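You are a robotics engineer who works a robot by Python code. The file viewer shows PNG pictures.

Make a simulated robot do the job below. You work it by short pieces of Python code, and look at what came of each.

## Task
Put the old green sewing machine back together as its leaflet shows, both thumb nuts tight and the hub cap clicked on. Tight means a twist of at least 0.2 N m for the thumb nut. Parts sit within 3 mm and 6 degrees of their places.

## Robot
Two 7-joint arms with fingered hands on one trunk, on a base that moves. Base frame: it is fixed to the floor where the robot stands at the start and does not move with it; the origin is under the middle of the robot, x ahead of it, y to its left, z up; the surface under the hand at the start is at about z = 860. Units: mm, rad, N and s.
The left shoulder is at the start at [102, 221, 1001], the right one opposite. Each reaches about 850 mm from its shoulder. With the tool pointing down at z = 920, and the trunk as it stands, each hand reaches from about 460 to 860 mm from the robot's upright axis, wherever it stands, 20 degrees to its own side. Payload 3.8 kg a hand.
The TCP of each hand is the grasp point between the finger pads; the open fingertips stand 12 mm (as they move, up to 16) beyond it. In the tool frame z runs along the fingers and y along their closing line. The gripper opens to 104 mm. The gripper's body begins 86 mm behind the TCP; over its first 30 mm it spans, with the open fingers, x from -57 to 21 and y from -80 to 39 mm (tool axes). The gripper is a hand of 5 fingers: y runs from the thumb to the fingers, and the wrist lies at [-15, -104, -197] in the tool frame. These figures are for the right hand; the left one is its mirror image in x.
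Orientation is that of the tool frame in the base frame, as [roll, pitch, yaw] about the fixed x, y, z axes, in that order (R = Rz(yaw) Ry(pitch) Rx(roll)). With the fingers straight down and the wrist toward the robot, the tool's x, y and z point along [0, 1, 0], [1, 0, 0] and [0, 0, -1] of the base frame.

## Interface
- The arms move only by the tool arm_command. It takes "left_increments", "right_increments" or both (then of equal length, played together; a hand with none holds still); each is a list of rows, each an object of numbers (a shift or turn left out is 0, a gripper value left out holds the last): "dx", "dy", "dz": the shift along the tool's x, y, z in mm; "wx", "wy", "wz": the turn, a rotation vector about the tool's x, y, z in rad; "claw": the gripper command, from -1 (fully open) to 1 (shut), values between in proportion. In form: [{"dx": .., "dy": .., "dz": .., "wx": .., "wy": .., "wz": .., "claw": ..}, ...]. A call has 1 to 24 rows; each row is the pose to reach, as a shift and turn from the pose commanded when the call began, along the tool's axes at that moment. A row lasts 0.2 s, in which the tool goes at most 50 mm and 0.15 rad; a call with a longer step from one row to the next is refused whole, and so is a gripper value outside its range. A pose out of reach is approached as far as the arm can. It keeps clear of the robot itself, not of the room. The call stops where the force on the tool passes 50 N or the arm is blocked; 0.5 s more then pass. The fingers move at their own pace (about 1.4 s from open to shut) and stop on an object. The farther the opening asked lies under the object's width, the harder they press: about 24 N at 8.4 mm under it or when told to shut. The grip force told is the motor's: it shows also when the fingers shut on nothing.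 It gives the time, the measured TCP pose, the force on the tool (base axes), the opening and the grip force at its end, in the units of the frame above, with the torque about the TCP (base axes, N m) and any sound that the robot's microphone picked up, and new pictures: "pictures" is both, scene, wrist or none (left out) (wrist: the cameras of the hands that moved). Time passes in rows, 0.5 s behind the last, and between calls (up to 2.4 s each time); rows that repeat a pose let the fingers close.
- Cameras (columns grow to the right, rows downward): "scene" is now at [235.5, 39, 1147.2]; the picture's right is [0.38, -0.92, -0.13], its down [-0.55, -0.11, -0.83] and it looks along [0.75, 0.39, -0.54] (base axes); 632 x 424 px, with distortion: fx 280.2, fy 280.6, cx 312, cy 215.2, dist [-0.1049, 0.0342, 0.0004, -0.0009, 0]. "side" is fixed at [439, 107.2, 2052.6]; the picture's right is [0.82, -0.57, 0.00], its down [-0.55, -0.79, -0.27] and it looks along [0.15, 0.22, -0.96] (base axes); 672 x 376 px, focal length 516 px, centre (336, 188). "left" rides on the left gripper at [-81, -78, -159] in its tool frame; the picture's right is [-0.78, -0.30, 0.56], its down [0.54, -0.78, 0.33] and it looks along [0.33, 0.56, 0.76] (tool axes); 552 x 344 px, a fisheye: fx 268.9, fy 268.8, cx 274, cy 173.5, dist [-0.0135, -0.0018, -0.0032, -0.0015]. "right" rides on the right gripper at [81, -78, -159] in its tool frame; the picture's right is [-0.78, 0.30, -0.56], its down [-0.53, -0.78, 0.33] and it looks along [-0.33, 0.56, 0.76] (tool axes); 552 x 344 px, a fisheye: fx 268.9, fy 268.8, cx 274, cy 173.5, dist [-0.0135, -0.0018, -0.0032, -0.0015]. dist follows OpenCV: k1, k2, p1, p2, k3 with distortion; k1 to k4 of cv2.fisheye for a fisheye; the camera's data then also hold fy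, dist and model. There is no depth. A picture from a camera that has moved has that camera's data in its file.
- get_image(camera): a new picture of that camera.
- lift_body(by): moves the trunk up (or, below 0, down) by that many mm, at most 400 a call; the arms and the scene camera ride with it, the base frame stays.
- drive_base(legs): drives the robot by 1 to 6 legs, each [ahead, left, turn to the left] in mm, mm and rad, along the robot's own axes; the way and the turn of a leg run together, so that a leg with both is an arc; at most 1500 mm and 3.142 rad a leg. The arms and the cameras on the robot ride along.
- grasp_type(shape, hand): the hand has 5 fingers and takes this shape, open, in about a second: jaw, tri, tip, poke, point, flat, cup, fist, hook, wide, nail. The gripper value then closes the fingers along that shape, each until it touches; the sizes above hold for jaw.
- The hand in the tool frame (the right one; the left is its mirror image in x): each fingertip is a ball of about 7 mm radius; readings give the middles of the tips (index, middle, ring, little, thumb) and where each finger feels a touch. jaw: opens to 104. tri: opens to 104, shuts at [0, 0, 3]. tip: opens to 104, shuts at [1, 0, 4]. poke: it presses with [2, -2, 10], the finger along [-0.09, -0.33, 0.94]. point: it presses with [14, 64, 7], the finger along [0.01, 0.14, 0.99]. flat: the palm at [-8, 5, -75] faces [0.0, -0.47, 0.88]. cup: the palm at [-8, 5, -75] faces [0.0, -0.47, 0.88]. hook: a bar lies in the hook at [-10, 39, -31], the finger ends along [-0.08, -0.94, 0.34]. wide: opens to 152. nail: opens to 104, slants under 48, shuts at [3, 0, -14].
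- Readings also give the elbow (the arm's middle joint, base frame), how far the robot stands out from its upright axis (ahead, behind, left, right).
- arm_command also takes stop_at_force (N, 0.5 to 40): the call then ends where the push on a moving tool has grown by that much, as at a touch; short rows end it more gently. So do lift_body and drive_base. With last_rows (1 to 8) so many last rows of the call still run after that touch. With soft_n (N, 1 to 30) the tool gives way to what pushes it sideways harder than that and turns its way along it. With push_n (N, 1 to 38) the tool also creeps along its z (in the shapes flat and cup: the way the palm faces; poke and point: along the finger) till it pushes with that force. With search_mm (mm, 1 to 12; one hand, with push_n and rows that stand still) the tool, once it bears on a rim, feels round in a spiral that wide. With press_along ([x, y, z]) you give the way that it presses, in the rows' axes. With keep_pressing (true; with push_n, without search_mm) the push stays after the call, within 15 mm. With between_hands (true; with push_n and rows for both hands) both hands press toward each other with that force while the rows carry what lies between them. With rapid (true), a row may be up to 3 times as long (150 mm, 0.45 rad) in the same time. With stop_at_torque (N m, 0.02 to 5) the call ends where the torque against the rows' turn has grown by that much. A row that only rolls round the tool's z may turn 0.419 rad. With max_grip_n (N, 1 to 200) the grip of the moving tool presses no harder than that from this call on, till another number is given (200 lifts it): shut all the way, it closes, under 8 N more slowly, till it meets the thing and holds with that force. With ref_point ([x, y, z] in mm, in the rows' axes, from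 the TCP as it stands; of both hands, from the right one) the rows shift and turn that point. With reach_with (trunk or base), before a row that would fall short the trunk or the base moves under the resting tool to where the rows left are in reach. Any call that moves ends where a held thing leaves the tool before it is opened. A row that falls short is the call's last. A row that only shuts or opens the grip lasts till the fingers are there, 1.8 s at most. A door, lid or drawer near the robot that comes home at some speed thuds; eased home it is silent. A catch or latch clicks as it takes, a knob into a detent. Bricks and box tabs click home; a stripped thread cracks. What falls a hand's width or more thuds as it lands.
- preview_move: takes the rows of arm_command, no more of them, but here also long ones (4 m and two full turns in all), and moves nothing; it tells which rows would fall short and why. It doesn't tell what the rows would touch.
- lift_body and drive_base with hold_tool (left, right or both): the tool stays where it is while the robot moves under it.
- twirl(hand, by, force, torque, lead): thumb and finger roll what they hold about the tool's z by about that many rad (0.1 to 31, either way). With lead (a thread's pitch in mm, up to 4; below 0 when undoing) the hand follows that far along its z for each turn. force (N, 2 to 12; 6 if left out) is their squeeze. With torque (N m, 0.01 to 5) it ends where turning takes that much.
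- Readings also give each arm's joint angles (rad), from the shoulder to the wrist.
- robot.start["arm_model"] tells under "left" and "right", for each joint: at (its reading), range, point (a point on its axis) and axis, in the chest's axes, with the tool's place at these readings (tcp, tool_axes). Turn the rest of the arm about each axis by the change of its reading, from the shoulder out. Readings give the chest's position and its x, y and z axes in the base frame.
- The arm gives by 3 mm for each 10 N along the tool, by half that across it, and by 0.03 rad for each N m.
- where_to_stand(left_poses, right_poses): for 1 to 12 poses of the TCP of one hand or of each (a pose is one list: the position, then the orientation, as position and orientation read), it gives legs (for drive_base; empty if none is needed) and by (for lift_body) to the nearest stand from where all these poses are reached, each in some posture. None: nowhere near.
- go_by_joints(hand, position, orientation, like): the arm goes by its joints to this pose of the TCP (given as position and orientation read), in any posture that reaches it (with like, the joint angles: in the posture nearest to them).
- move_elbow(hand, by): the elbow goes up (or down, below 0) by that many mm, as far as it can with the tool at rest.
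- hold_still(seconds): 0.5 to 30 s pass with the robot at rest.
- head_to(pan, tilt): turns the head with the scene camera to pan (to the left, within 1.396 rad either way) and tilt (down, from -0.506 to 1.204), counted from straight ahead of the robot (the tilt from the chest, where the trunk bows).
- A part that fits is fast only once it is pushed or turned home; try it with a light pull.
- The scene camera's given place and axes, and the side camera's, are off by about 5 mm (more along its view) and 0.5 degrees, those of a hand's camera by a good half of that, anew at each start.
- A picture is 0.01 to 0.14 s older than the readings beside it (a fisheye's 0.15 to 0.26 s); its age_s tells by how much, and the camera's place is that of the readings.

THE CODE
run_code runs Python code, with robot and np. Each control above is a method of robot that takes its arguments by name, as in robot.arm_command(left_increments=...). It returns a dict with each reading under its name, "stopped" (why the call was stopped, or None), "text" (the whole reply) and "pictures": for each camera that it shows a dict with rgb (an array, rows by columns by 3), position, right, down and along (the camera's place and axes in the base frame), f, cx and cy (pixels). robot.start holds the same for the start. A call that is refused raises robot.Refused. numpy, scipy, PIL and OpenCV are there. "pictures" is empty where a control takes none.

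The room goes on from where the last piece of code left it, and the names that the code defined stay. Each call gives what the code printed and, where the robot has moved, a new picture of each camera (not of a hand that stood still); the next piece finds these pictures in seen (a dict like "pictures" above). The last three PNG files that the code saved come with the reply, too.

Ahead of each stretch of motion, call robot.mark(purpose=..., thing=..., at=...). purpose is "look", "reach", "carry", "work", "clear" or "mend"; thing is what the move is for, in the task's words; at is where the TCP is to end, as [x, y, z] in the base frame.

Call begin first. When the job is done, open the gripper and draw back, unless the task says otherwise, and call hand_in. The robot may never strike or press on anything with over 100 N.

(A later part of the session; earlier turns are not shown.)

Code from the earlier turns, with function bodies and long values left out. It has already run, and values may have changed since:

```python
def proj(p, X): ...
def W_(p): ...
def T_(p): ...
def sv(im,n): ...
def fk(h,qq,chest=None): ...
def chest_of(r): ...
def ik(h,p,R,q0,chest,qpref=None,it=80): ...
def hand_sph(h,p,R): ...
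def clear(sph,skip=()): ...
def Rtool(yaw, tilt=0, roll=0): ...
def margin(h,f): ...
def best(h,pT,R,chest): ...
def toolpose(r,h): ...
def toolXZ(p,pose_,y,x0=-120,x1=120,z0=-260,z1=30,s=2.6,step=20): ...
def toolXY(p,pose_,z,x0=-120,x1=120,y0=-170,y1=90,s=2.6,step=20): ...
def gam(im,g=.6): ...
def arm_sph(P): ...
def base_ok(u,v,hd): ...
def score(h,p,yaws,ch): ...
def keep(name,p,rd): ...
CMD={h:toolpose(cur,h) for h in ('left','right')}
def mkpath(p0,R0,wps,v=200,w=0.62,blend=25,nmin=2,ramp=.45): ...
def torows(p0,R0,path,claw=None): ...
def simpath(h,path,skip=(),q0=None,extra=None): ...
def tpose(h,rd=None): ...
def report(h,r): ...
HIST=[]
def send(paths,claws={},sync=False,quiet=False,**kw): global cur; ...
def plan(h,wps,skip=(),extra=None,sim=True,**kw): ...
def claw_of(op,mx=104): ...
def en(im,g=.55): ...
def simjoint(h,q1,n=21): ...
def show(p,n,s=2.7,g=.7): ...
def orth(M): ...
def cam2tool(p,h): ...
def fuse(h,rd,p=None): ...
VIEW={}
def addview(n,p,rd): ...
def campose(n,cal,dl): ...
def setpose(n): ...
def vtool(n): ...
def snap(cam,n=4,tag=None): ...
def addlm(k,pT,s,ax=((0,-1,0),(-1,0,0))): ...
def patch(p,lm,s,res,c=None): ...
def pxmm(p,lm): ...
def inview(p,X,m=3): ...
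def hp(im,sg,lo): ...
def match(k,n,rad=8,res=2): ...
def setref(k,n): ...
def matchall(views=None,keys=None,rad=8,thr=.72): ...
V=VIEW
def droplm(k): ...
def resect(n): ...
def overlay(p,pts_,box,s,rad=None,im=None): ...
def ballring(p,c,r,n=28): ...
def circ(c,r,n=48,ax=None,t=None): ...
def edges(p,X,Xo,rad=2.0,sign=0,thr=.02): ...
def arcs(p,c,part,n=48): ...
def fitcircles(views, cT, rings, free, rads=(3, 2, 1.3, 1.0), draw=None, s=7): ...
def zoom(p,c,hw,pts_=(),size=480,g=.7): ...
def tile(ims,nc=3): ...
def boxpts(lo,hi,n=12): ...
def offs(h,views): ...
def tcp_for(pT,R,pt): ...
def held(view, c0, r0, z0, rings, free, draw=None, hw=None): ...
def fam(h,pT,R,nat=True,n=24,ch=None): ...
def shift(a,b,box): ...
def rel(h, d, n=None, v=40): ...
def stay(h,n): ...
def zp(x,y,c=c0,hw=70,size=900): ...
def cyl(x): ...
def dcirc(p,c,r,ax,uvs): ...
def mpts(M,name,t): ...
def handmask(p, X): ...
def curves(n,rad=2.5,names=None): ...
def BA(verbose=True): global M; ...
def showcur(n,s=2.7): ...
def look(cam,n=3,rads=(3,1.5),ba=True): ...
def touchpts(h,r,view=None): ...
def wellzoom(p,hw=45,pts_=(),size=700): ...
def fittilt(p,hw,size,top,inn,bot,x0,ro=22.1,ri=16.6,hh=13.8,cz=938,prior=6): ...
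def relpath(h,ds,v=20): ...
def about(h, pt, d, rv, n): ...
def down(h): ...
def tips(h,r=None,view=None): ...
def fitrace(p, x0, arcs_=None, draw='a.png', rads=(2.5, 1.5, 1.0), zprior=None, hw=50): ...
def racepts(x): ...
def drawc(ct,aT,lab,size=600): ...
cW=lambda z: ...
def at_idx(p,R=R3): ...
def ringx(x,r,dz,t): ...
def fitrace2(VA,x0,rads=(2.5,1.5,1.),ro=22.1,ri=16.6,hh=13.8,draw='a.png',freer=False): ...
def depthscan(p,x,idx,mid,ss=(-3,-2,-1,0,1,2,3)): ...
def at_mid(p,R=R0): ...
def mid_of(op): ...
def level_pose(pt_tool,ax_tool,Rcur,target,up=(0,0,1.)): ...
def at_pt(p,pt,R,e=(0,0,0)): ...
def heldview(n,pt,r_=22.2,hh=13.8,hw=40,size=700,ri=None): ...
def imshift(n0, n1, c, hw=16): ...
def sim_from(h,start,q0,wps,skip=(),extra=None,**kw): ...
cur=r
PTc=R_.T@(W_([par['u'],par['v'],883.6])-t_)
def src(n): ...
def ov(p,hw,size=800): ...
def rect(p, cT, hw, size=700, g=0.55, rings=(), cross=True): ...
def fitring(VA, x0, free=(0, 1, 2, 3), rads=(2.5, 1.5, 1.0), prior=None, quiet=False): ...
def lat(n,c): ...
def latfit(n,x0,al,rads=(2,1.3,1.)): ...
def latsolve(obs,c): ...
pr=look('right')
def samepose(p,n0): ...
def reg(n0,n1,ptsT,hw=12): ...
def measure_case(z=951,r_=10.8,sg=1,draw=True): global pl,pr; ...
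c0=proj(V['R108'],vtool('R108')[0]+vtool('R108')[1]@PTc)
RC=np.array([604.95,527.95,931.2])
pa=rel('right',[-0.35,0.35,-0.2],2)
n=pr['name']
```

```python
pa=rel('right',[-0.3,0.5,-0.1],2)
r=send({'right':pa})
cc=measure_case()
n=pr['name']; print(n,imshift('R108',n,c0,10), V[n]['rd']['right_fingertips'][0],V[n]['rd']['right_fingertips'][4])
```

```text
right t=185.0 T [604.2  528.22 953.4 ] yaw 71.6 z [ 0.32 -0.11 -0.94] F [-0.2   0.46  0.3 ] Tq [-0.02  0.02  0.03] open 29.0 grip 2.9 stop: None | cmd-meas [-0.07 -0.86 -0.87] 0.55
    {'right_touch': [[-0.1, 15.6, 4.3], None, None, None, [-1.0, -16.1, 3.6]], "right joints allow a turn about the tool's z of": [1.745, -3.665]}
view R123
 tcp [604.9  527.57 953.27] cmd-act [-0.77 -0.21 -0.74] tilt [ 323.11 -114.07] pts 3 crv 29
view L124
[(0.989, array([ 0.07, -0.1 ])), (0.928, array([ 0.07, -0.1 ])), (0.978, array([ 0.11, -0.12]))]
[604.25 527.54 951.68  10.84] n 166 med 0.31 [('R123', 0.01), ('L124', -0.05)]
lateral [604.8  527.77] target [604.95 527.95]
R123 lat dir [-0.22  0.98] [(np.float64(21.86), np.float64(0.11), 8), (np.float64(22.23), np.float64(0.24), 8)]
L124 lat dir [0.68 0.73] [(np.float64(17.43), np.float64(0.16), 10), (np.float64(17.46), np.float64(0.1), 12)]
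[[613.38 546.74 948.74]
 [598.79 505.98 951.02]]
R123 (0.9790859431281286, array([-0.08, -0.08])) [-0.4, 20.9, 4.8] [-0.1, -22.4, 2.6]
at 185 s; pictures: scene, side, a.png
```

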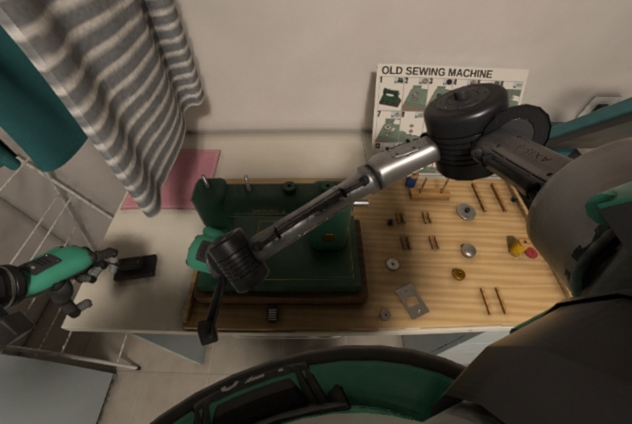

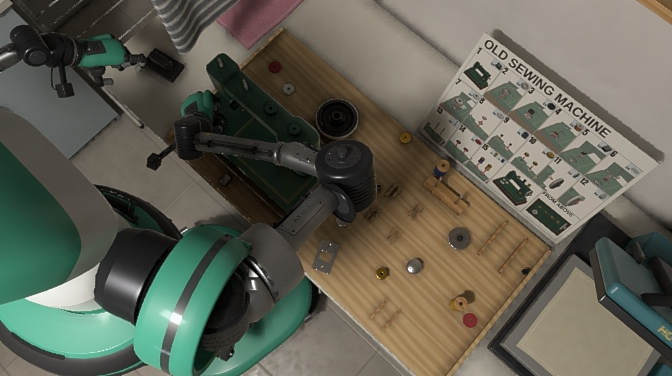

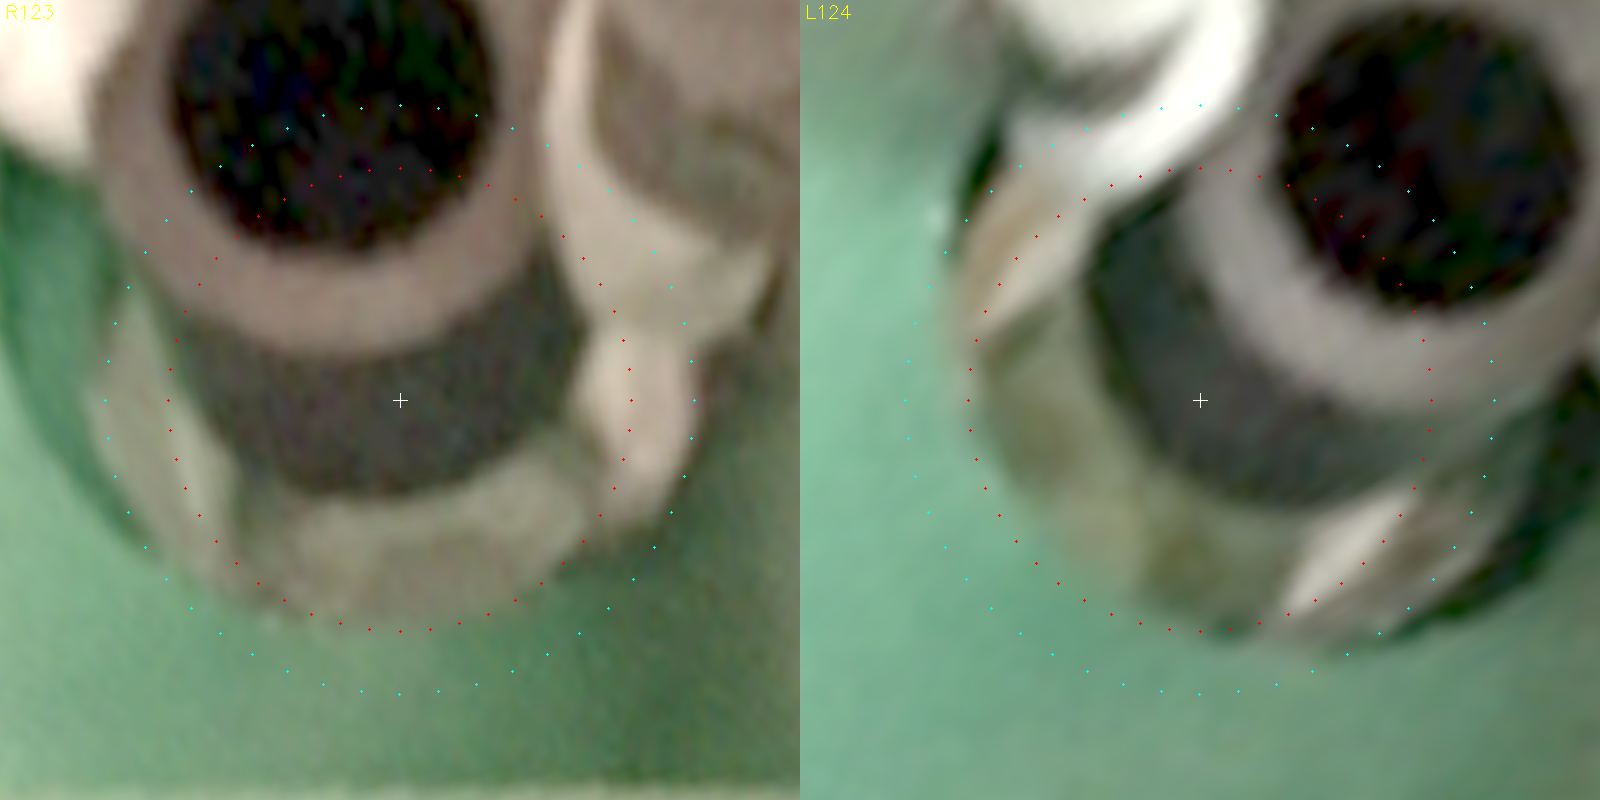

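```python
robot.mark(purpose='clear',thing='bobbin case',at=[float(x) for x in CMD['right'][0]])
r=send({'right':stay('right',1)},{'right':claw_of(42)},max_grip_n=12)
print(r['text'][-400:])
pr=look('right'); pl=snap('left',5); samepose(pl,'L109')
sv(tile([rect(V[n],RC,30,800,rings=(22.1,16.15,10.8)) for n in [pr['name'],pl['name']]],2),'a.png')
```

```text
right t=186.7 T [605.12 527.29 953.7 ] yaw 71.7 z [ 0.32 -0.11 -0.94] F [-0.15  0.24  0.2 ] Tq [ 0.01 -0.   -0.01] open 43.2 grip 0.0 stop: None | cmd-meas [-0.99  0.07 -1.17] 0.46
    {'left_mean force': [-0.08, 0.01, -0.03], 'right_mean force': [0.01, -0.55, 0.71], 'right_touch': [[3.0, 31.3, 12.0], None, None, None, None], "right joints allow a turn about the tool's z of": [1.745, -3.665]}
1, 0.963]
right_elbow: [590.2, 292.9, 1251.1]
right joints allow a turn about the tool's z of: [1.745, -3.665]
trunk travel left (down, up): [-419.0, 37.0]
robot x, y, heading: [194.1, 403.4, 0.571]
stands out: [433.0, 356.0, 569.0, 367.0]
chest position: [169.9, 389.9, 1350.4]
chest axes: [[0.8396, 0.5431, -0.0043], [-0.5431, 0.8397, 0.0001], [0.0037, 0.0023, 1.0]]
head pan, tilt: [-0.351, 0.948]
view R125
 tcp [604.34 526.97 954.36] cmd-act [-0.2   0.39 -1.83] tilt [ 323.84 -112.26] pts 2 crv 47
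view L126
at 187 s; pictures: scene, right, side, a.png
```

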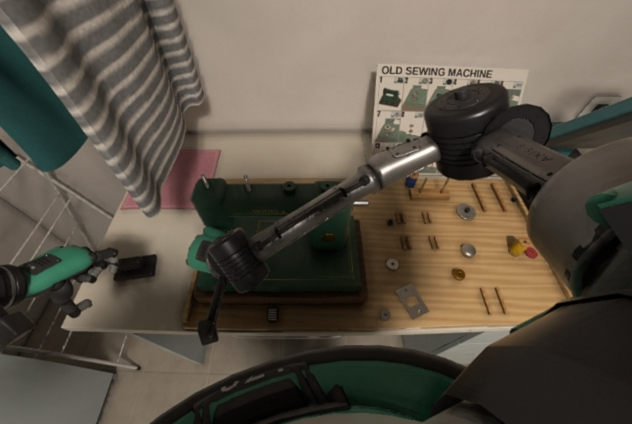

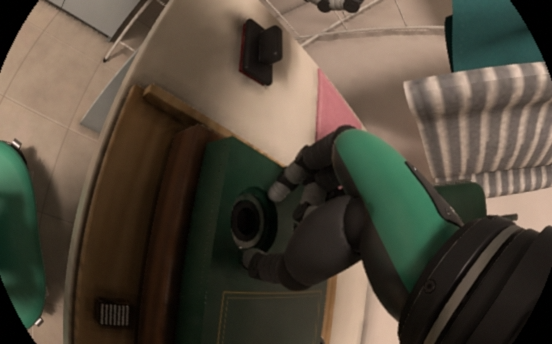

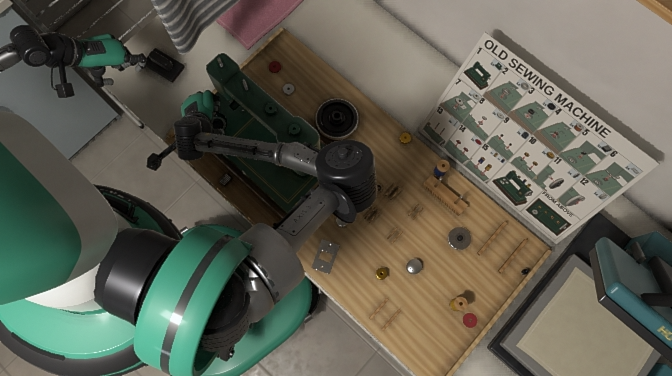

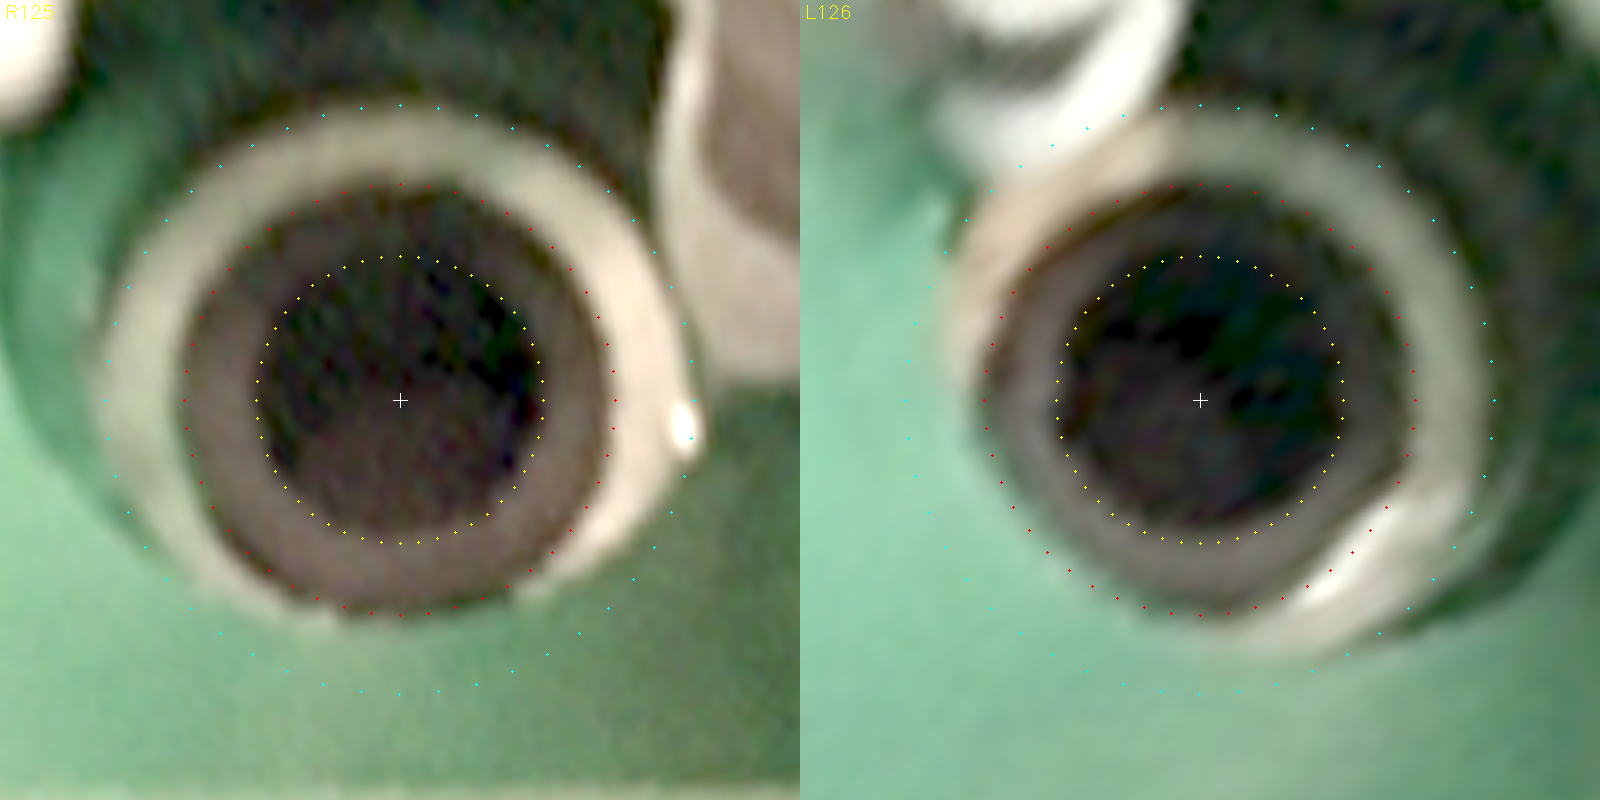

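```python
xk=fitring({'R125':[(0,360,1)],'L126':[(0,360,1)]},[605.2,528.2,931.2,10.8])
xo=fitring({'R125':[(-120,120,1)],'L126':[(-150,60,1)]},[605.2,528.2,931.2,16.3])
xo=fitring({'R125':[(-80,110,-1)],'L126':[(-120,10,-1)]},[605.2,528.2,931.2,22.1])
print('floor',fitring({'R125':[(-50,60,-1)]},[xk[0],xk[1],922,10.5],(2,)))
Bp=np.array([526,201,881.])
ns=[n for n in VIEW if inview(V[n],W_(Bp),15) and not handmask(V[n],W_(Bp)[None])[0]] 
ns=sorted(ns,key=lambda n:np.linalg.norm(V[n]['position']-W_(Bp))/V[n]['f'])
print([(n,int(np.linalg.norm(V[n]['position']-W_(Bp)))) for n in ns][:20])
sv(tile([zoom(V[n],proj(V[n],W_(Bp)),16,[circ(W_(Bp),10,24)],400) for n in ns[:9]]),'a.png')
```

```text
[605.63 528.04 931.2   10.94] n 178 med 0.15 [('R125', 0.02), ('L126', -0.04)]
[604.89 528.41 931.37  16.46] n 111 med 0.14 [('R125', -0.01), ('L126', 0.01)]
[605.06 528.49 930.99  22.08] n 79 med 0.15 [('R125', 0.02), ('L126', -0.01)]
[605.63 528.04 921.33  10.5 ] n 19 med 0.39 [('R125', -0.03)]
floor [605.63 528.04 921.33  10.5 ]
[('S0', 436), ('R3', 584), ('R0', 584), ('R4', 590), ('S10', 622), ('S104', 623), ('S59', 623), ('S22', 623), ('S64', 623), ('S25', 623), ('S14', 623), ('S50', 623), ('S6', 623), ('L0', 609), ('L3', 609), ('D23', 1191), ('D26', 1191), ('D29', 1191), ('D33', 1191), ('D36', 1191)]
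at 187 s; pictures: a.png
```

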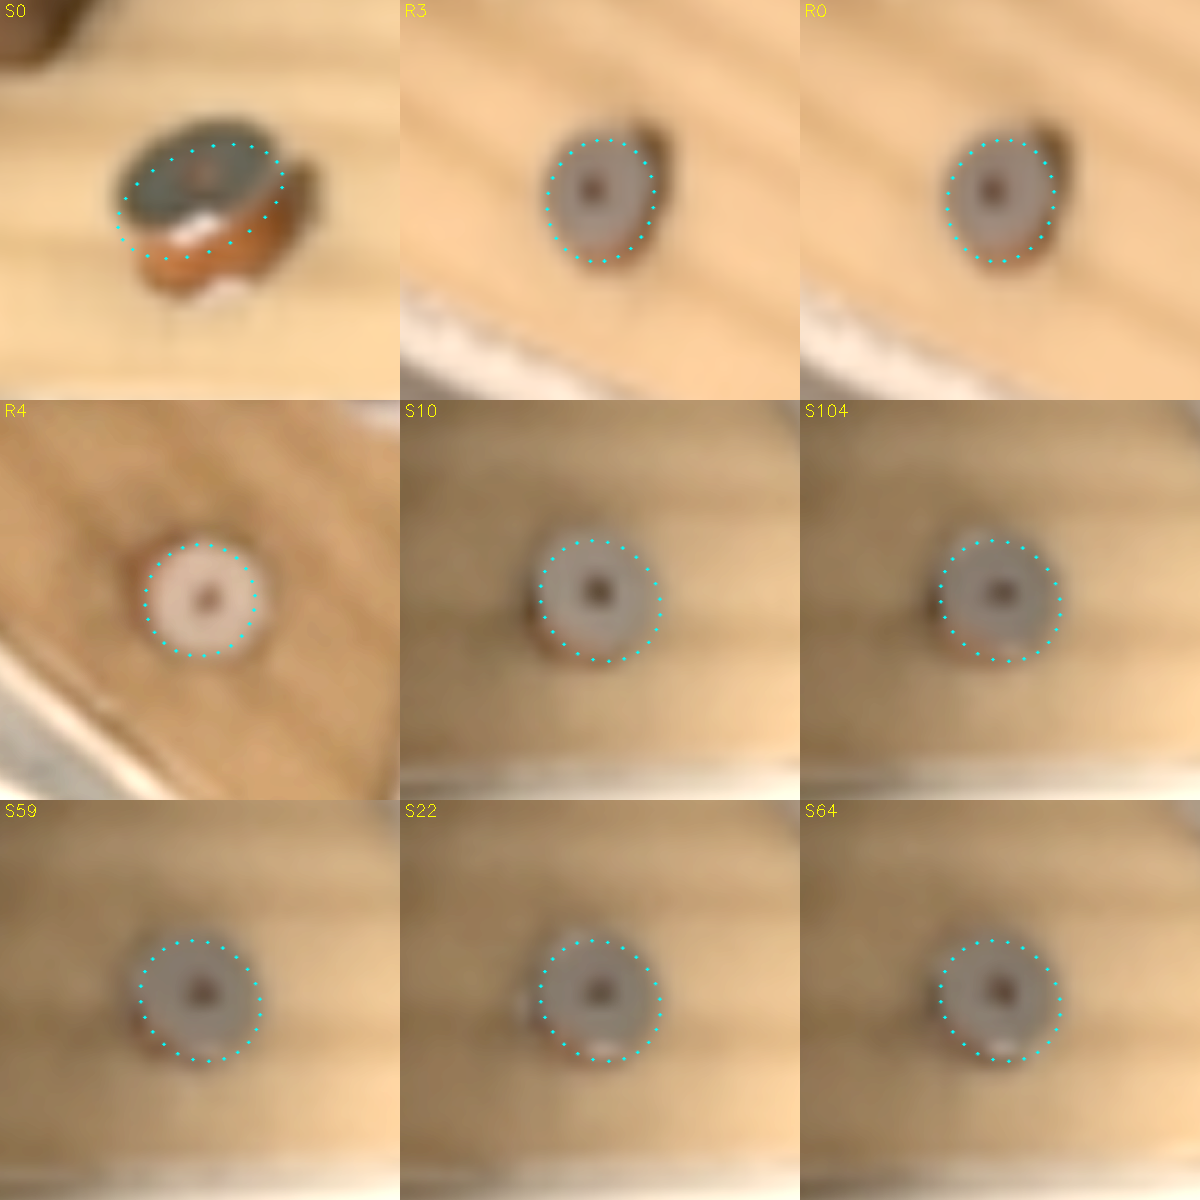

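```python
KC=np.array([605.6,528.05,931.2])
obs=[]
for n in ['S0','R3','R4','S10','S104']:
    print(n,T_(V[n]['position']))
xb=fitring({'S0':[(0,360,1)],'R3':[(0,360,1)],'S10':[(0,360,1)],'S104':[(0,360,1)]},[526.5,201,883.5,10.2],(0,1,2))
ch=chest_of(cur)
for yaw in range(-30,91,15):
    print(yaw,[best('right',[526.5,201,887],Rtool(yaw,t),ch) for t in (-20,)])
print(cur['right_joint angles'])
```

```text
S0 [ 246.92  -10.94 1141.78]
R3 [ 400.38   10.77 1418.95]
R4 [ 447.72  432.89 1418.35]
S10 [ 361.59  354.88 1461.63]
S104 [ 361.82  354.49 1462.1 ]
[525.83 201.2  884.78  10.2 ] n 204 med 0.22 [('S0', 0.43), ('R3', 0.12), ('S10', 0.11), ('S104', 0.16)]
-30 [(29.7, 12, 154.0)]
-15 [(19.4, 21, 174.1)]
0 [(8.8, 27, 189.1)]
15 [(-0.1, 25, 201.9)]
30 [(-4.1, 21, 208.2)]
45 [(4.6, 16, 206.1)]
60 [(15.4, 10, 200.2)]
75 [(21.2, 6, 195.7)]
90 [(25.1, 8, 194.4)]
[1.253, 0.394, -1.915, 1.974, 0.34, -1.131, 0.963]
at 187 s; pictures: none, as the robot has not moved
```

```python
Rp=Rtool(66,-20); TP=np.array([0.3,0,3.6])
Bp=np.array([526.0,201.1,883.5])
p0=T_(CMD['right'][0])
wps=[(p0+[-4,0,22],None),([570,480,1000],Rtool(70,-20)),([525,300,985],Rtool(67,-20)),at_pt(Bp+[-2,0,55],TP,Rp),at_pt(Bp+[0,0,22],TP,Rp)]
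path=plan('right',wps,v=220,blend=25)
simpath('right',path[2:])
```

```text
sim right rows 12 ik False hand (13.6, 'head', 13, 0) arm (76.5, 'pillar', 7, 0) jmargin 0.01 elbow [ 471. -123. 1310.] q [-0.07  1.53 -1.27  2.48 -0.65 -0.78  1.11]
 preview: right hand would fall short: row 6, 7, 8, 9, 10, 11, 12 (row 6: joint 4 at its end (1 is at the shoulder); short by 28.0 mm and 0.0 rad; another posture of the arm reaches the last pose; with reach_with the robot looks for a place from which the rows are in reach)
 sim right rows 10 ik False hand (30.7, 'plinth', 15, 9) arm (105.6, 'pillar', 7, 0) jmargin 0.01 elbow [ 471. -123. 1310.] q [-0.07  1.53 -1.27  2.48 -0.65 -0.78  1.11]
at 187 s; pictures: scene, side
```

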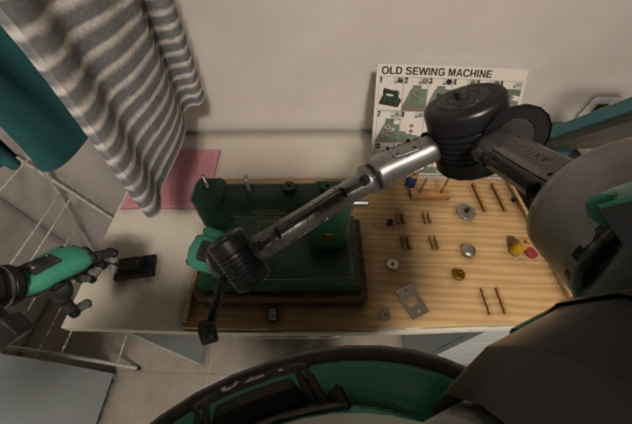

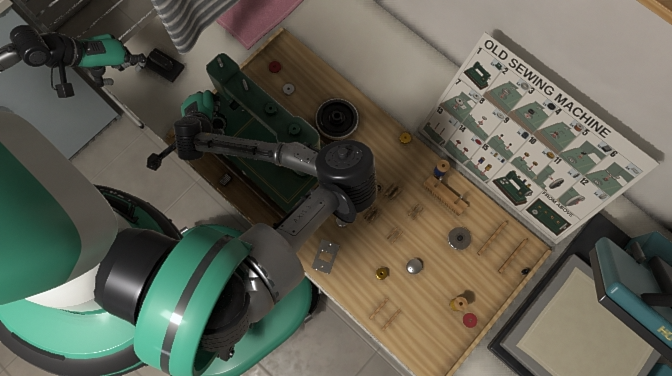

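```python
ch=chest_of(cur); P=fk('right',np.array(cur['right_joint angles']),ch)[2]; print([T_(x).round() for x in P])
print([j['range'] for j in robot.start['arm_model']['right']['joints']] if 'joints' in robot.start['arm_model']['right'] else robot.start['arm_model']['right'].keys())
S=T_(P[1])
def dsw(pT,R,h='right',S=S): 
    w=np.array(pT)+T_(R@np.array([-15 if h=='right' else 15,-104,-197.])); return np.linalg.norm(w-S)
for yaw in (-30,-15,0,66,75,90,105):
    print(yaw,[round(dsw([526,201,z],Rtool(yaw,-20))) for z in (887,910,930)])
```

```text
[array([ 342.,  213., 1350.]), array([ 365.,  148., 1350.]), array([ 449.,  143., 1325.]), array([ 642.,  158., 1252.]), array([ 620.,  255., 1209.]), array([ 521.,  445., 1146.]), array([ 545.,  471., 1104.])]
dict_keys(['at', 'range', 'point', 'axis', 'slides', 'tcp', 'tool_axes'])
-30 [327, 308, 292]
-15 [312, 292, 275]
0 [298, 277, 260]
66 [283, 260, 241]
75 [287, 266, 247]
90 [298, 277, 259]
105 [311, 291, 274]
at 187 s; pictures: none, as the robot has not moved
```

```python
Rp=Rtool(72,-20)
wps=[(p0+[-4,0,22],None),([560,490,982],Rp),([522,400,960],Rp),([515,290,925],Rp),at_pt(Bp+[-2,0,33],TP,Rp),at_pt(Bp+[0,0,20],TP,Rp)]
path=plan('right',wps,v=200,blend=22)
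simpath('right',path[2:])
print([round(dsw(T_(a),b)) for a,b in path])
```

```text
sim right rows 13 ik False hand (13.4, 'head', 13, 0) arm (75.8, 'pillar', 7, 0) jmargin 0.01 elbow [ 474. -122. 1320.] q [ 0.77  1.56 -2.1   2.46 -0.68 -0.68  1.08]
 preview: right hand would fall short: row 9, 10, 11 (row 9: joint 4 at its end (1 is at the shoulder); short by 25.0 mm and 0.0 rad; another posture of the arm reaches the last pose; with reach_with the robot looks for a place from which the rows are in reach)
 sim right rows 11 ik False hand (33.1, 'plinth', 15, 10) arm (95.5, 'pillar', 7, 0) jmargin 0.01 elbow [ 474. -122. 1320.] q [ 0.77  1.56 -2.1   2.46 -0.68 -0.68  1.08]
[389, 372, 341, 314, 291, 272, 260, 253, 251, 248, 250, 260, 266]
at 187 s; pictures: scene, side
```

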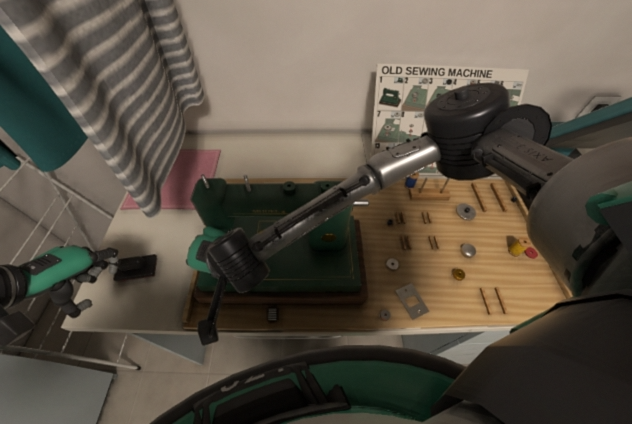

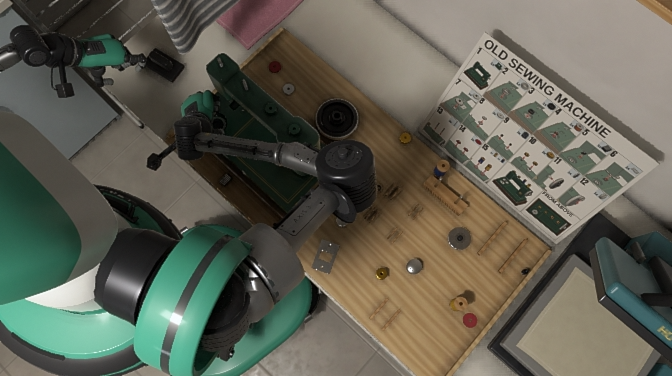

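```python
pc,Rc=CMD['right']
print([clear(hand_sph('right',pc+[0,0,dz],Rc)) for dz in (10,20,35)])
ch2=(ch[0]+[0,0,35],ch[1])
def simch(h,path,chx,q0=None,skip=(),extra=None,verbose=False):
    qq=np.array(cur[h+'_joint angles'] if q0 is None else q0); wh=(1e9,);wa=(1e9,);wm=(1e9,);ok=True
    for i,(p,R) in enumerate(path):
        qq,o=ik(h,p,R,qq,chx); ok&=o; hs=hand_sph(h,p,R)
        if extra is not None: e=np.array(extra,float); hs=np.vstack([hs,np.c_[e[:,:3]@R.T+p,e[:,3]]])
        wh=min(wh,clear(hs,skip)+(i,)); P=fk(h,qq,chx)[2]; wa=min(wa,clear(arm_sph(P),skip)+(i,)); wm=min(wm,(round(margin(h,qq),2),i))
        if verbose: print(i,T_(p).round(),qq.round(2),o)
    print(' sim',h,len(path),'ik',ok,'hand',wh,'arm',wa,'margin',wm,'q',qq.round(2)); return qq
wps=[([560,485,984],Rp),([524,400,960],Rp),([517,290,925],Rp),at_pt(Bp+[-2,0,31],TP,Rp),at_pt(Bp+[0,0,20],TP,Rp)]
pa=mkpath(pc+[0,0,35],Rc,[(W_(a),b) for a,b in wps],v=200,blend=22)
simch('right',pa,ch2,verbose=True)
```

```text
[(11.6, 'head', 13), (11.6, 'head', 13), (11.6, 'head', 13)]
0 [598. 521. 987.] [ 1.24  0.41 -1.93  2.    0.31 -1.14  0.98] True
1 [580. 504. 986.] [ 1.23  0.44 -1.95  2.07  0.26 -1.18  1.01] True
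2 [556. 476. 981.] [ 1.2   0.49 -2.    2.17  0.18 -1.24  1.05] True
3 [542. 442. 972.] [ 1.17  0.57 -2.06  2.26  0.08 -1.25  1.09] True
4 [528. 408. 962.] [ 1.15  0.66 -2.14  2.32 -0.04 -1.26  1.12] True
5 [522. 372. 951.] [ 1.13  0.76 -2.22  2.37 -0.16 -1.22  1.14] True
6 [520. 335. 939.] [ 1.13  0.88 -2.31  2.39 -0.29 -1.16  1.16] True
7 [518. 299. 928.] [ 1.12  1.   -2.39  2.39 -0.42 -1.08  1.19] True
8 [519. 262. 923.] [ 1.14  1.15 -2.47  2.4  -0.55 -0.98  1.21] True
9 [522. 224. 920.] [ 1.18  1.32 -2.55  2.39 -0.68 -0.84  1.22] True
10 [524. 204. 913.] [ 1.17  1.39 -2.56  2.36 -0.75 -0.77  1.25] True
11 [525. 201. 907.] [ 1.16  1.38 -2.55  2.34 -0.77 -0.77  1.28] True
 sim right 12 ik True hand (17.7, 'head', 13, 0) arm (101.3, 'pillar', 8, 0) margin (np.float64(0.01), 10) q [ 1.16  1.38 -2.55  2.34 -0.77 -0.77  1.28]
at 187 s; pictures: none, as the robot has not moved
```

```python
robot.mark(purpose='clear',thing='bobbin case',at=[float(x) for x in pc+[0,0,35]])
r=robot.lift_body(by=35); cur=r; HIST.append(r)
print(r['stopped'],r['chest position'],r['trunk travel left (down, up)'])
for h in ('left','right'):
    old=CMD[h]; print(h,T_(r[h+'_position']-old[0])); CMD[h]=(old[0]+[0,0,35],old[1]); report(h,r)
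path=plan('right',wps,v=200,blend=22)
```

```text
None [168.7, 390.2, 1384.4] [-454.0, 2.0]
left [-1.19  0.47 33.1 ]
left t=187.8 T [ 538.81  735.47 1023.1 ] yaw -19.7 z [ 0.01 -0.   -1.  ] F [0.13 0.59 0.4 ] Tq [ 0.    0.   -0.01] open 52.7 grip 0.1 stop: None | cmd-meas [ 1.19 -0.47  1.9 ] 0.57
right [ 1.75 -0.75 35.47]
right t=187.8 T [605.89 526.61 988.  ] yaw 71.8 z [ 0.32 -0.11 -0.94] F [-0.29  0.99  1.2 ] Tq [ 0.   -0.04 -0.03] open 40.9 grip 0.1 stop: None | cmd-meas [-1.75  0.75 -0.47] 0.46
 sim right rows 12 ik True hand (17.7, 'head', 13, 0) arm (81.1, 'pillar', 6, 0) jmargin 0.12 elbow [ 476. -116. 1326.] q [ 0.24  1.47 -1.59  2.34 -0.73 -0.67  1.12]
 preview: every row is in reach
at 188 s; pictures: scene, right, left, side
```

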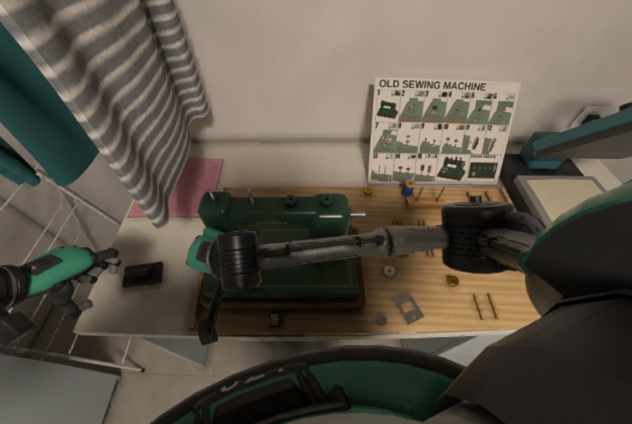

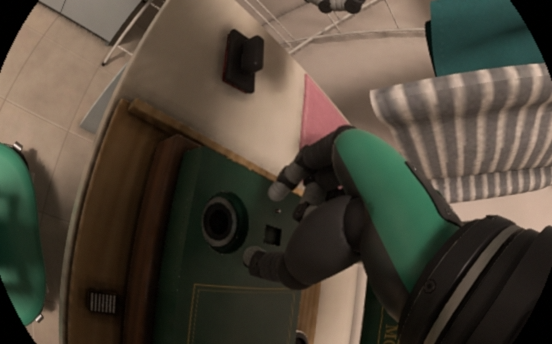

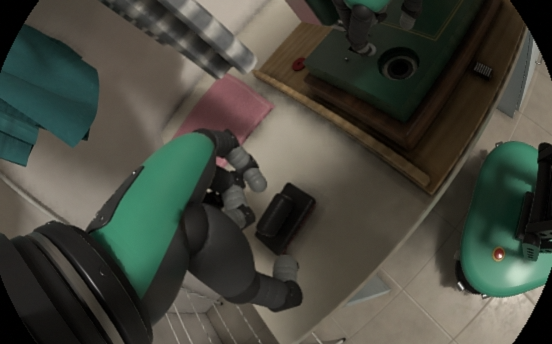

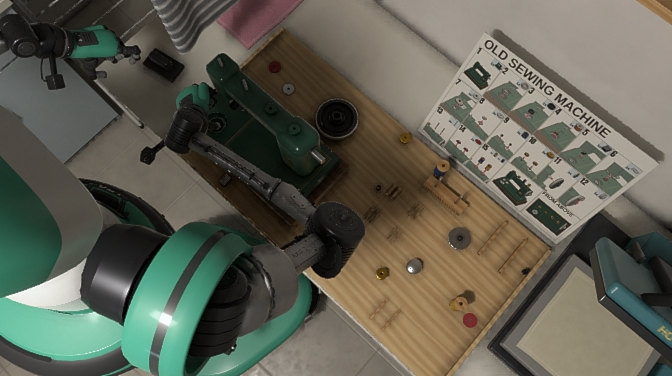

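```python
pr=look('right',6); pl=look('left',6); ps=snap('scene',4)
RW,LW=pr['name'],pl['name']
xk2=fitring({RW:[(0,360,1)],LW:[(0,360,1)]},[605.6,528.05,931.2,10.9])
robot.mark(purpose='reach',thing='bobbin',at=[float(x) for x in path[-1][0]])
r=send({'right':path+[path[-1]]},{'right':claw_of(34)})
pr=look('right',4)
sv(tile([zoom(pr,proj(pr,W_(Bp)),30,[circ(W_(Bp),10.2,24),circ(W_([Bp[0],Bp[1],872.5]),10.2,24)],700),zoom(V[RW],proj(V[RW],W_([660,527,942])),60,[],700)],2),'a.png')
```

```text
view R127
 tcp [604.37 527.48 987.95] cmd-act [-0.23 -0.12 -0.42] tilt [ 322.64 -112.78] pts 2 crv 78
view L128
 tcp [ 538.65  735.   1023.64] cmd-act [1.35 0.   1.36] tilt [ 9.29 -2.26] pts 1 crv 12
view S129
[606.06 527.9  930.94  10.97] n 178 med 0.19 [('R127', -0.02), ('L128', 0.03)]
right t=190.6 T [524.62 200.2  910.8 ] yaw 71.7 z [ 0.32 -0.11 -0.94] F [ 1.21 -0.99  0.8 ] Tq [0.02 0.02 0.  ] open 36.9 grip 0.1 stop: None | cmd-meas [ 0.48  1.19 -3.81] 0.36
    {"right joints allow a turn about the tool's z of": [1.222, -0.349]}
view R130
 tcp [524.79 200.42 910.72] cmd-act [-0.16 -0.22  0.08] tilt [ 323.53 -110.72] pts 0 crv 4
at 191 s; pictures: scene, right, side, a.png
```

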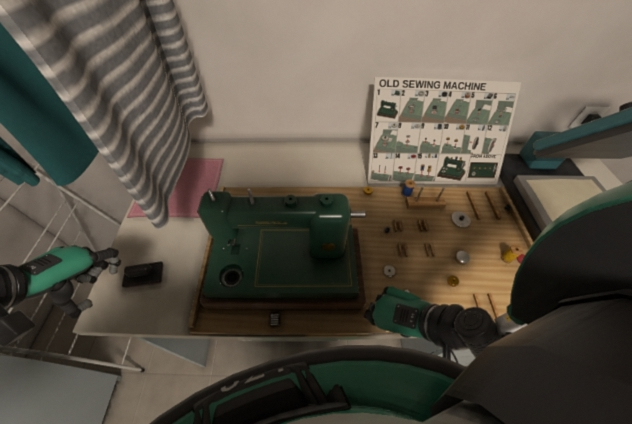

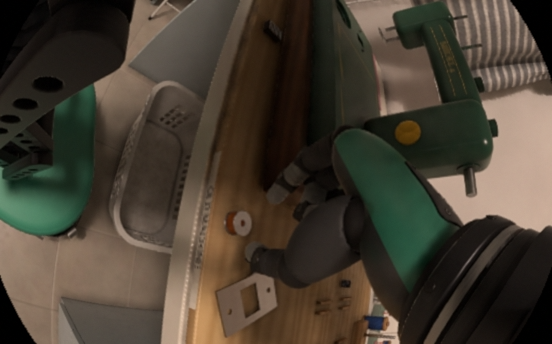

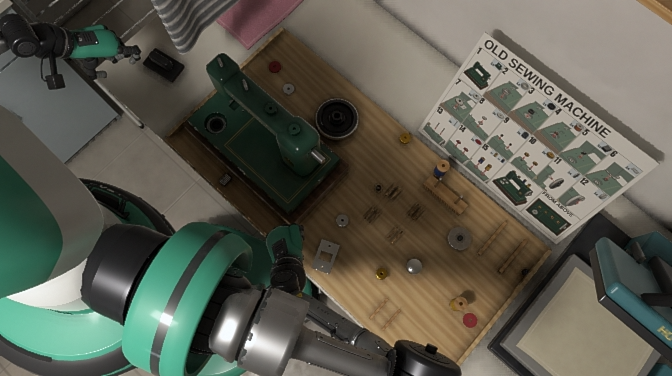

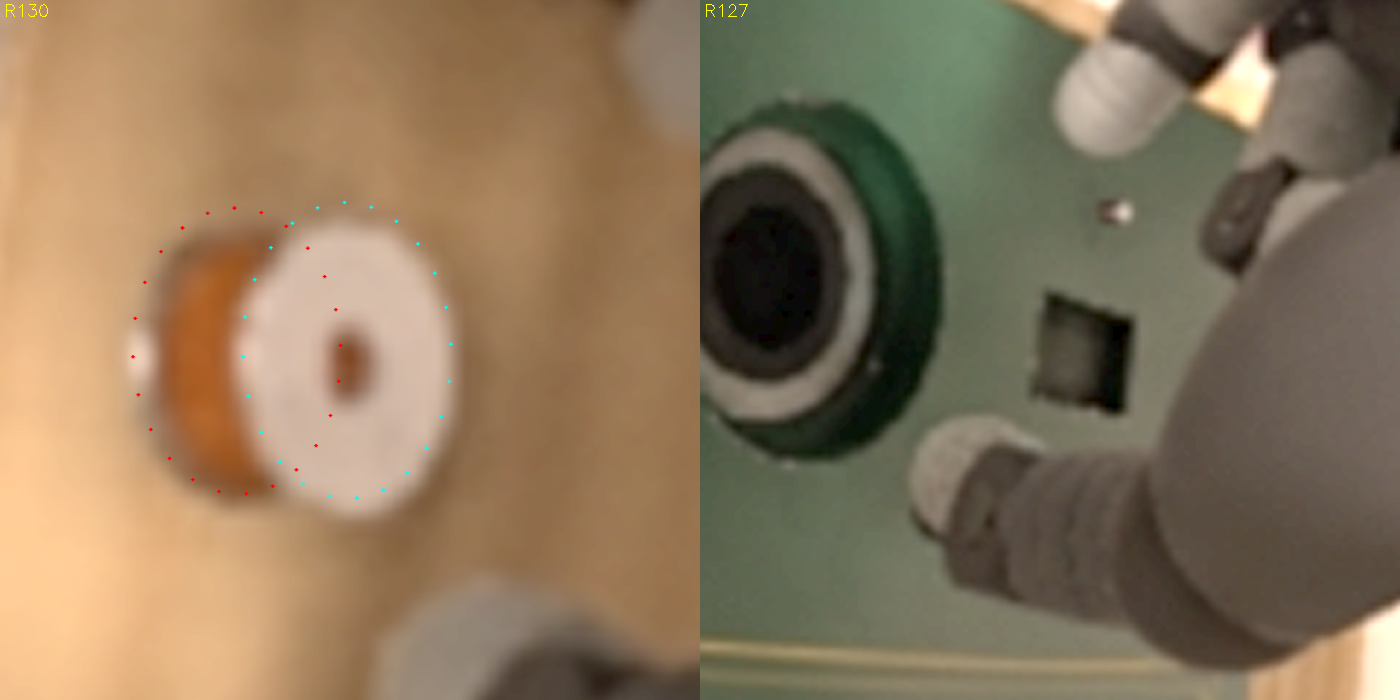

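```python
print(cur['text'][:900])
n='R130'
par=fitcircles([n],[526,200],{'top':[10.3,883.2,'all',-1],'bot':['top.r',872.6,(105,265),0]},['u','v','top.r','top.z'],draw='a.png')
for r_ in (10.0,10.2,10.4): print(fitring({n:[(0,360,-1)]},[par['u'],par['v'],par['top.z'],r_],(0,1,2),quiet=True))
print(tips('right',view=n)[[0,4]])
```

```text
clock: 190.6
left_position: [362.7, 836.2, 1023.6]
left_orientation: [3.133, -0.002, 1.45]
left_wrist_force: [-0.2, -0.6, 0.1]
left_torque: [-0.02, -0.04, 0.01]
left_opening: 52.7
left_finger_force: 0.1
left_shape: nail
left_fingertips: [[0.0, 32.8, -11.3], [9.0, -4.0, -47.0], [25.3, -7.0, -56.4], [36.2, -7.9, -61.6], [-0.7, -34.0, -11.9]]
left_joint angles: [-0.215, 1.288, -0.176, 2.105, 1.232, -0.738, -0.18]
left_elbow: [-62.9, 832.4, 1294.2]
right_position: [467.2, 311.5, 910.8]
right_orientation: [-3.137, 0.349, 3.048]
right_wrist_force: [1.4, -0.7, 0.8]
right_torque: [0.02, 0.02, 0.0]
right_opening: 36.9
right_finger_force: 0.1
right_shape: tip
right_fingertips: [[1.1, 23.7, 4.2], [-8.8, -2.9, -47.1], [-24.6, -7.2, -56.0], [-35.4, -7.5, -62.4], [-0.7, -25.0, 3.5]]
right_joint angles: [0.209, 1.477, -1.564, 2.354, -0.717, -0.674, 1.112]
right_elbow: [490.4, -10.4, 1327.1]
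right joint
{'u': 528.41, 'v': 200.29, 'top.r': 10.51, 'top.z': 881.38} n 61 med 0.29
[520.14 198.46 889.63  10.  ]
[523.03 199.09 886.72  10.2 ]
[525.93 199.73 883.82  10.4 ]
[[532.6  222.78 906.31]
 [518.69 176.09 907.77]]
at 191 s; pictures: a.png
```

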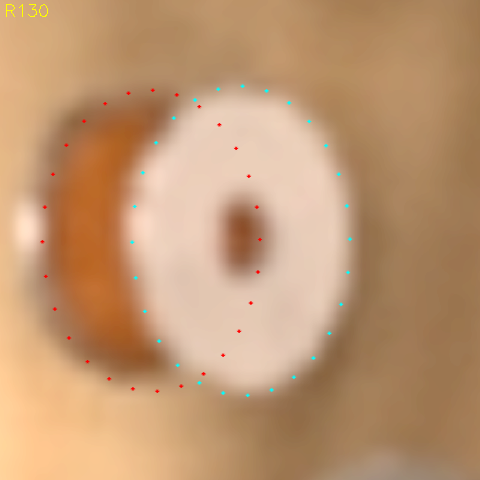

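```python
CMD['right']=path[-1]
Bp=np.array([526.1,199.8,883.7]); Rp=Rtool(72,-20,-2)
tg,_=at_pt(Bp+[0,0,-0.4],TP,Rp)
pa=plan('right',[(tg+[0.3,0.8,0],Rp)],v=60)
r=send({'right':pa},{'right':claw_of(30)}); CMD['right']=pa[-1] if not r['stopped'] else CMD['right']
pr=look('right',4); n=pr['name']
t_,R_=vtool(n); print('tool pt',T_(t_+R_@TP)); print(tips('right',view=n)[[0,4]])
xb=fitring({n:[(100,260,0),(-60,60,-1)]},[*Bp,10.35],(0,1))
xb2=fitring({n:[(100,230,0),(-60,60,-1)],'R130':[(0,360,-1)]},[*Bp,10.35],(0,1,2,3))
sv(zoom(pr,proj(pr,W_(Bp)),30,[circ(W_(xb[:3]),10.35,24),circ(W_([xb[0],xb[1],872.5]),10.35,24)],800),'a.png')
```

```text
sim right rows 4 ik True hand (22.5, 'plinth', 16, 3) arm (193.8, 'table', 11, 3) jmargin 0.19 elbow [ 475. -114. 1312.] q [ 0.19  1.42 -1.57  2.25 -0.86 -0.64  1.23]
 preview: every row is in reach
right t=191.9 T [525.23 200.16 890.  ] yaw 72.2 z [ 0.33 -0.08 -0.94] F [-0.17  0.14 -0.7 ] Tq [0.   0.   0.05] open 27.3 grip 0.0 stop: None | cmd-meas [ 0.23  0.61 -3.22] 0.55
    {"right joints allow a turn about the tool's z of": [1.571, -0.349]}
view R131
 tcp [524.76 200.66 890.11] cmd-act [ 0.7   0.11 -3.33] tilt [333.03 -77.14] pts 1 crv 0
tool pt [525.69 200.48 886.62]
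[[532.51 220.85 887.68]
 [518.83 179.24 887.  ]]
[527.73 201.38 883.7   10.35] n 63 med 0.35 [('R131', -0.31), ('R131', -0.37)]
[517.11 198.26 892.55  10.02] n 134 med 0.22 [('R131', -0.1), ('R131', -0.21), ('R130', -0.03)]
at 192 s; pictures: scene, right, side, a.png
```

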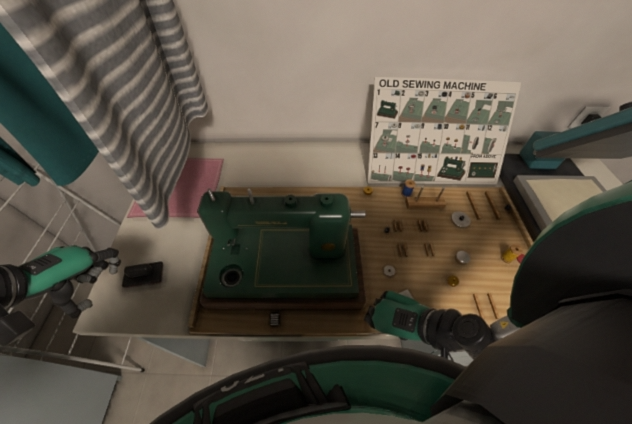

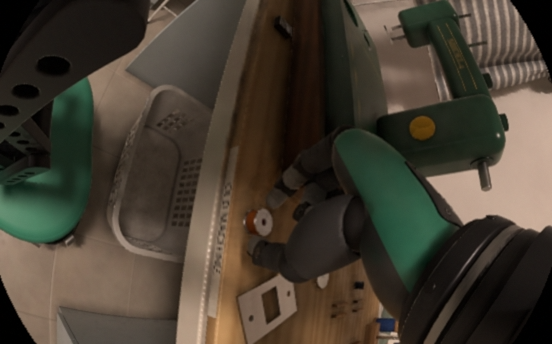

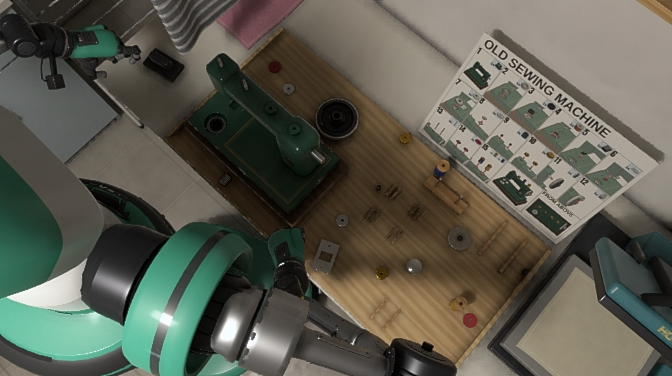

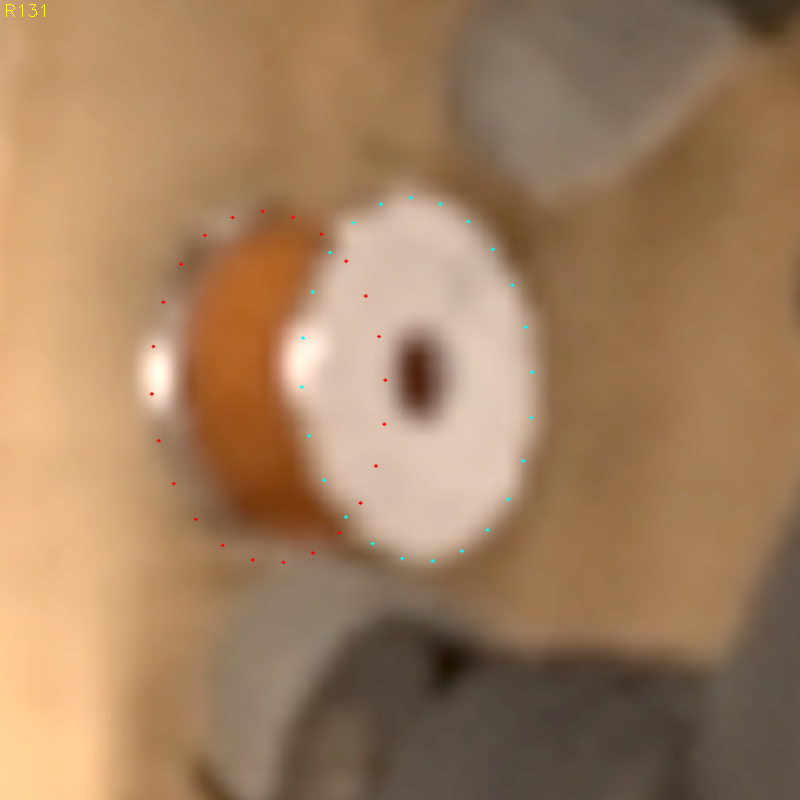

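```python
pa=rel('right',[1.8,0.9,-3.2],2)
r=send({'right':pa+[pa[-1]]}); CMD['right']=pa[-1]
pr=look('right',3); n=pr['name']; t_,R_=vtool(n); print('tool pt',T_(t_+R_@TP)); xb=fitring({n:[(100,230,0),(-60,60,-1)]},[527.7,201.4,883.7,10.5],(0,1))
e=xb[:3]-T_(t_+R_@TP); print('bobbin - tool pt',e)
if np.abs(e[:2]).max()<1.2 and -0.6<e[2]<1.3:
    r=send({'right':stay('right',1)},{'right':1},max_grip_n=6); CMD['right']=pa[-1]
    pr=look('right',5); n=pr['name']; t_,R_=vtool(n)
    xb=fitring({n:[(120,230,0),(-60,50,-1)]},[xb[0],xb[1],883.7,10.5],(0,1))
    PTb=R_.T@(W_(xb[:3])-t_); AXb=R_.T@np.array([0,0,1.]); print('PTb',PTb)
sv(zoom(pr,proj(pr,W_(xb[:3])),30,[circ(W_(xb[:3]),10.5,24),circ(W_([xb[0],xb[1],872.5]),10.5,24)],800),'a.png')
```

```text
right t=192.6 T [525.99 202.15 885.5 ] yaw 72.2 z [ 0.33 -0.08 -0.94] F [-0.32 -0.95  0.3 ] Tq [ 0.   -0.03 -0.03] open 28.7 grip 0.1 stop: None | cmd-meas [ 1.27 -0.47 -1.92] 0.55
    {"right joints allow a turn about the tool's z of": [1.571, -0.349]}
view R132
 tcp [526.41 202.36 886.45] cmd-act [ 0.85 -0.69 -2.87] tilt [332.95 -76.92] pts 0 crv 0
tool pt [527.34 202.18 882.97]
[526.39 201.61 883.7   10.5 ] n 58 med 0.23 [('R132', -0.24), ('R132', -0.15)]
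bobbin - tool pt [-0.94 -0.57  0.73]
right t=193.9 T [525.89 202.17 885.5 ] yaw 72.2 z [ 0.33 -0.08 -0.94] F [0.14 0.17 0.8 ] Tq [-0.01  0.02  0.  ] open 16.4 grip 5.9 stop: None | cmd-meas [ 1.37 -0.49 -1.92] 0.55
    {'left_mean force': [-0.06, 0.09, 0.26], 'right_mean force': [0.1, -0.05, 0.16], 'right_touch': [[-0.2, 8.8, 4.5], None, None, None, [0.7, -11.0, 3.0]], "right joints allow a turn about the tool's z of": [1.571, -0.349]}
view R133
 tcp [525.97 202.43 886.8 ] cmd-act [ 1.29 -0.75 -3.22] tilt [332.62 -76.31] pts 1 crv 0
[526.92 201.88 883.7   10.5 ] n 55 med 0.26 [('R133', -0.25), ('R133', -0.18)]
PTb [ 0.04 -0.33  3.28]
at 194 s; pictures: scene, right, side, a.png
```

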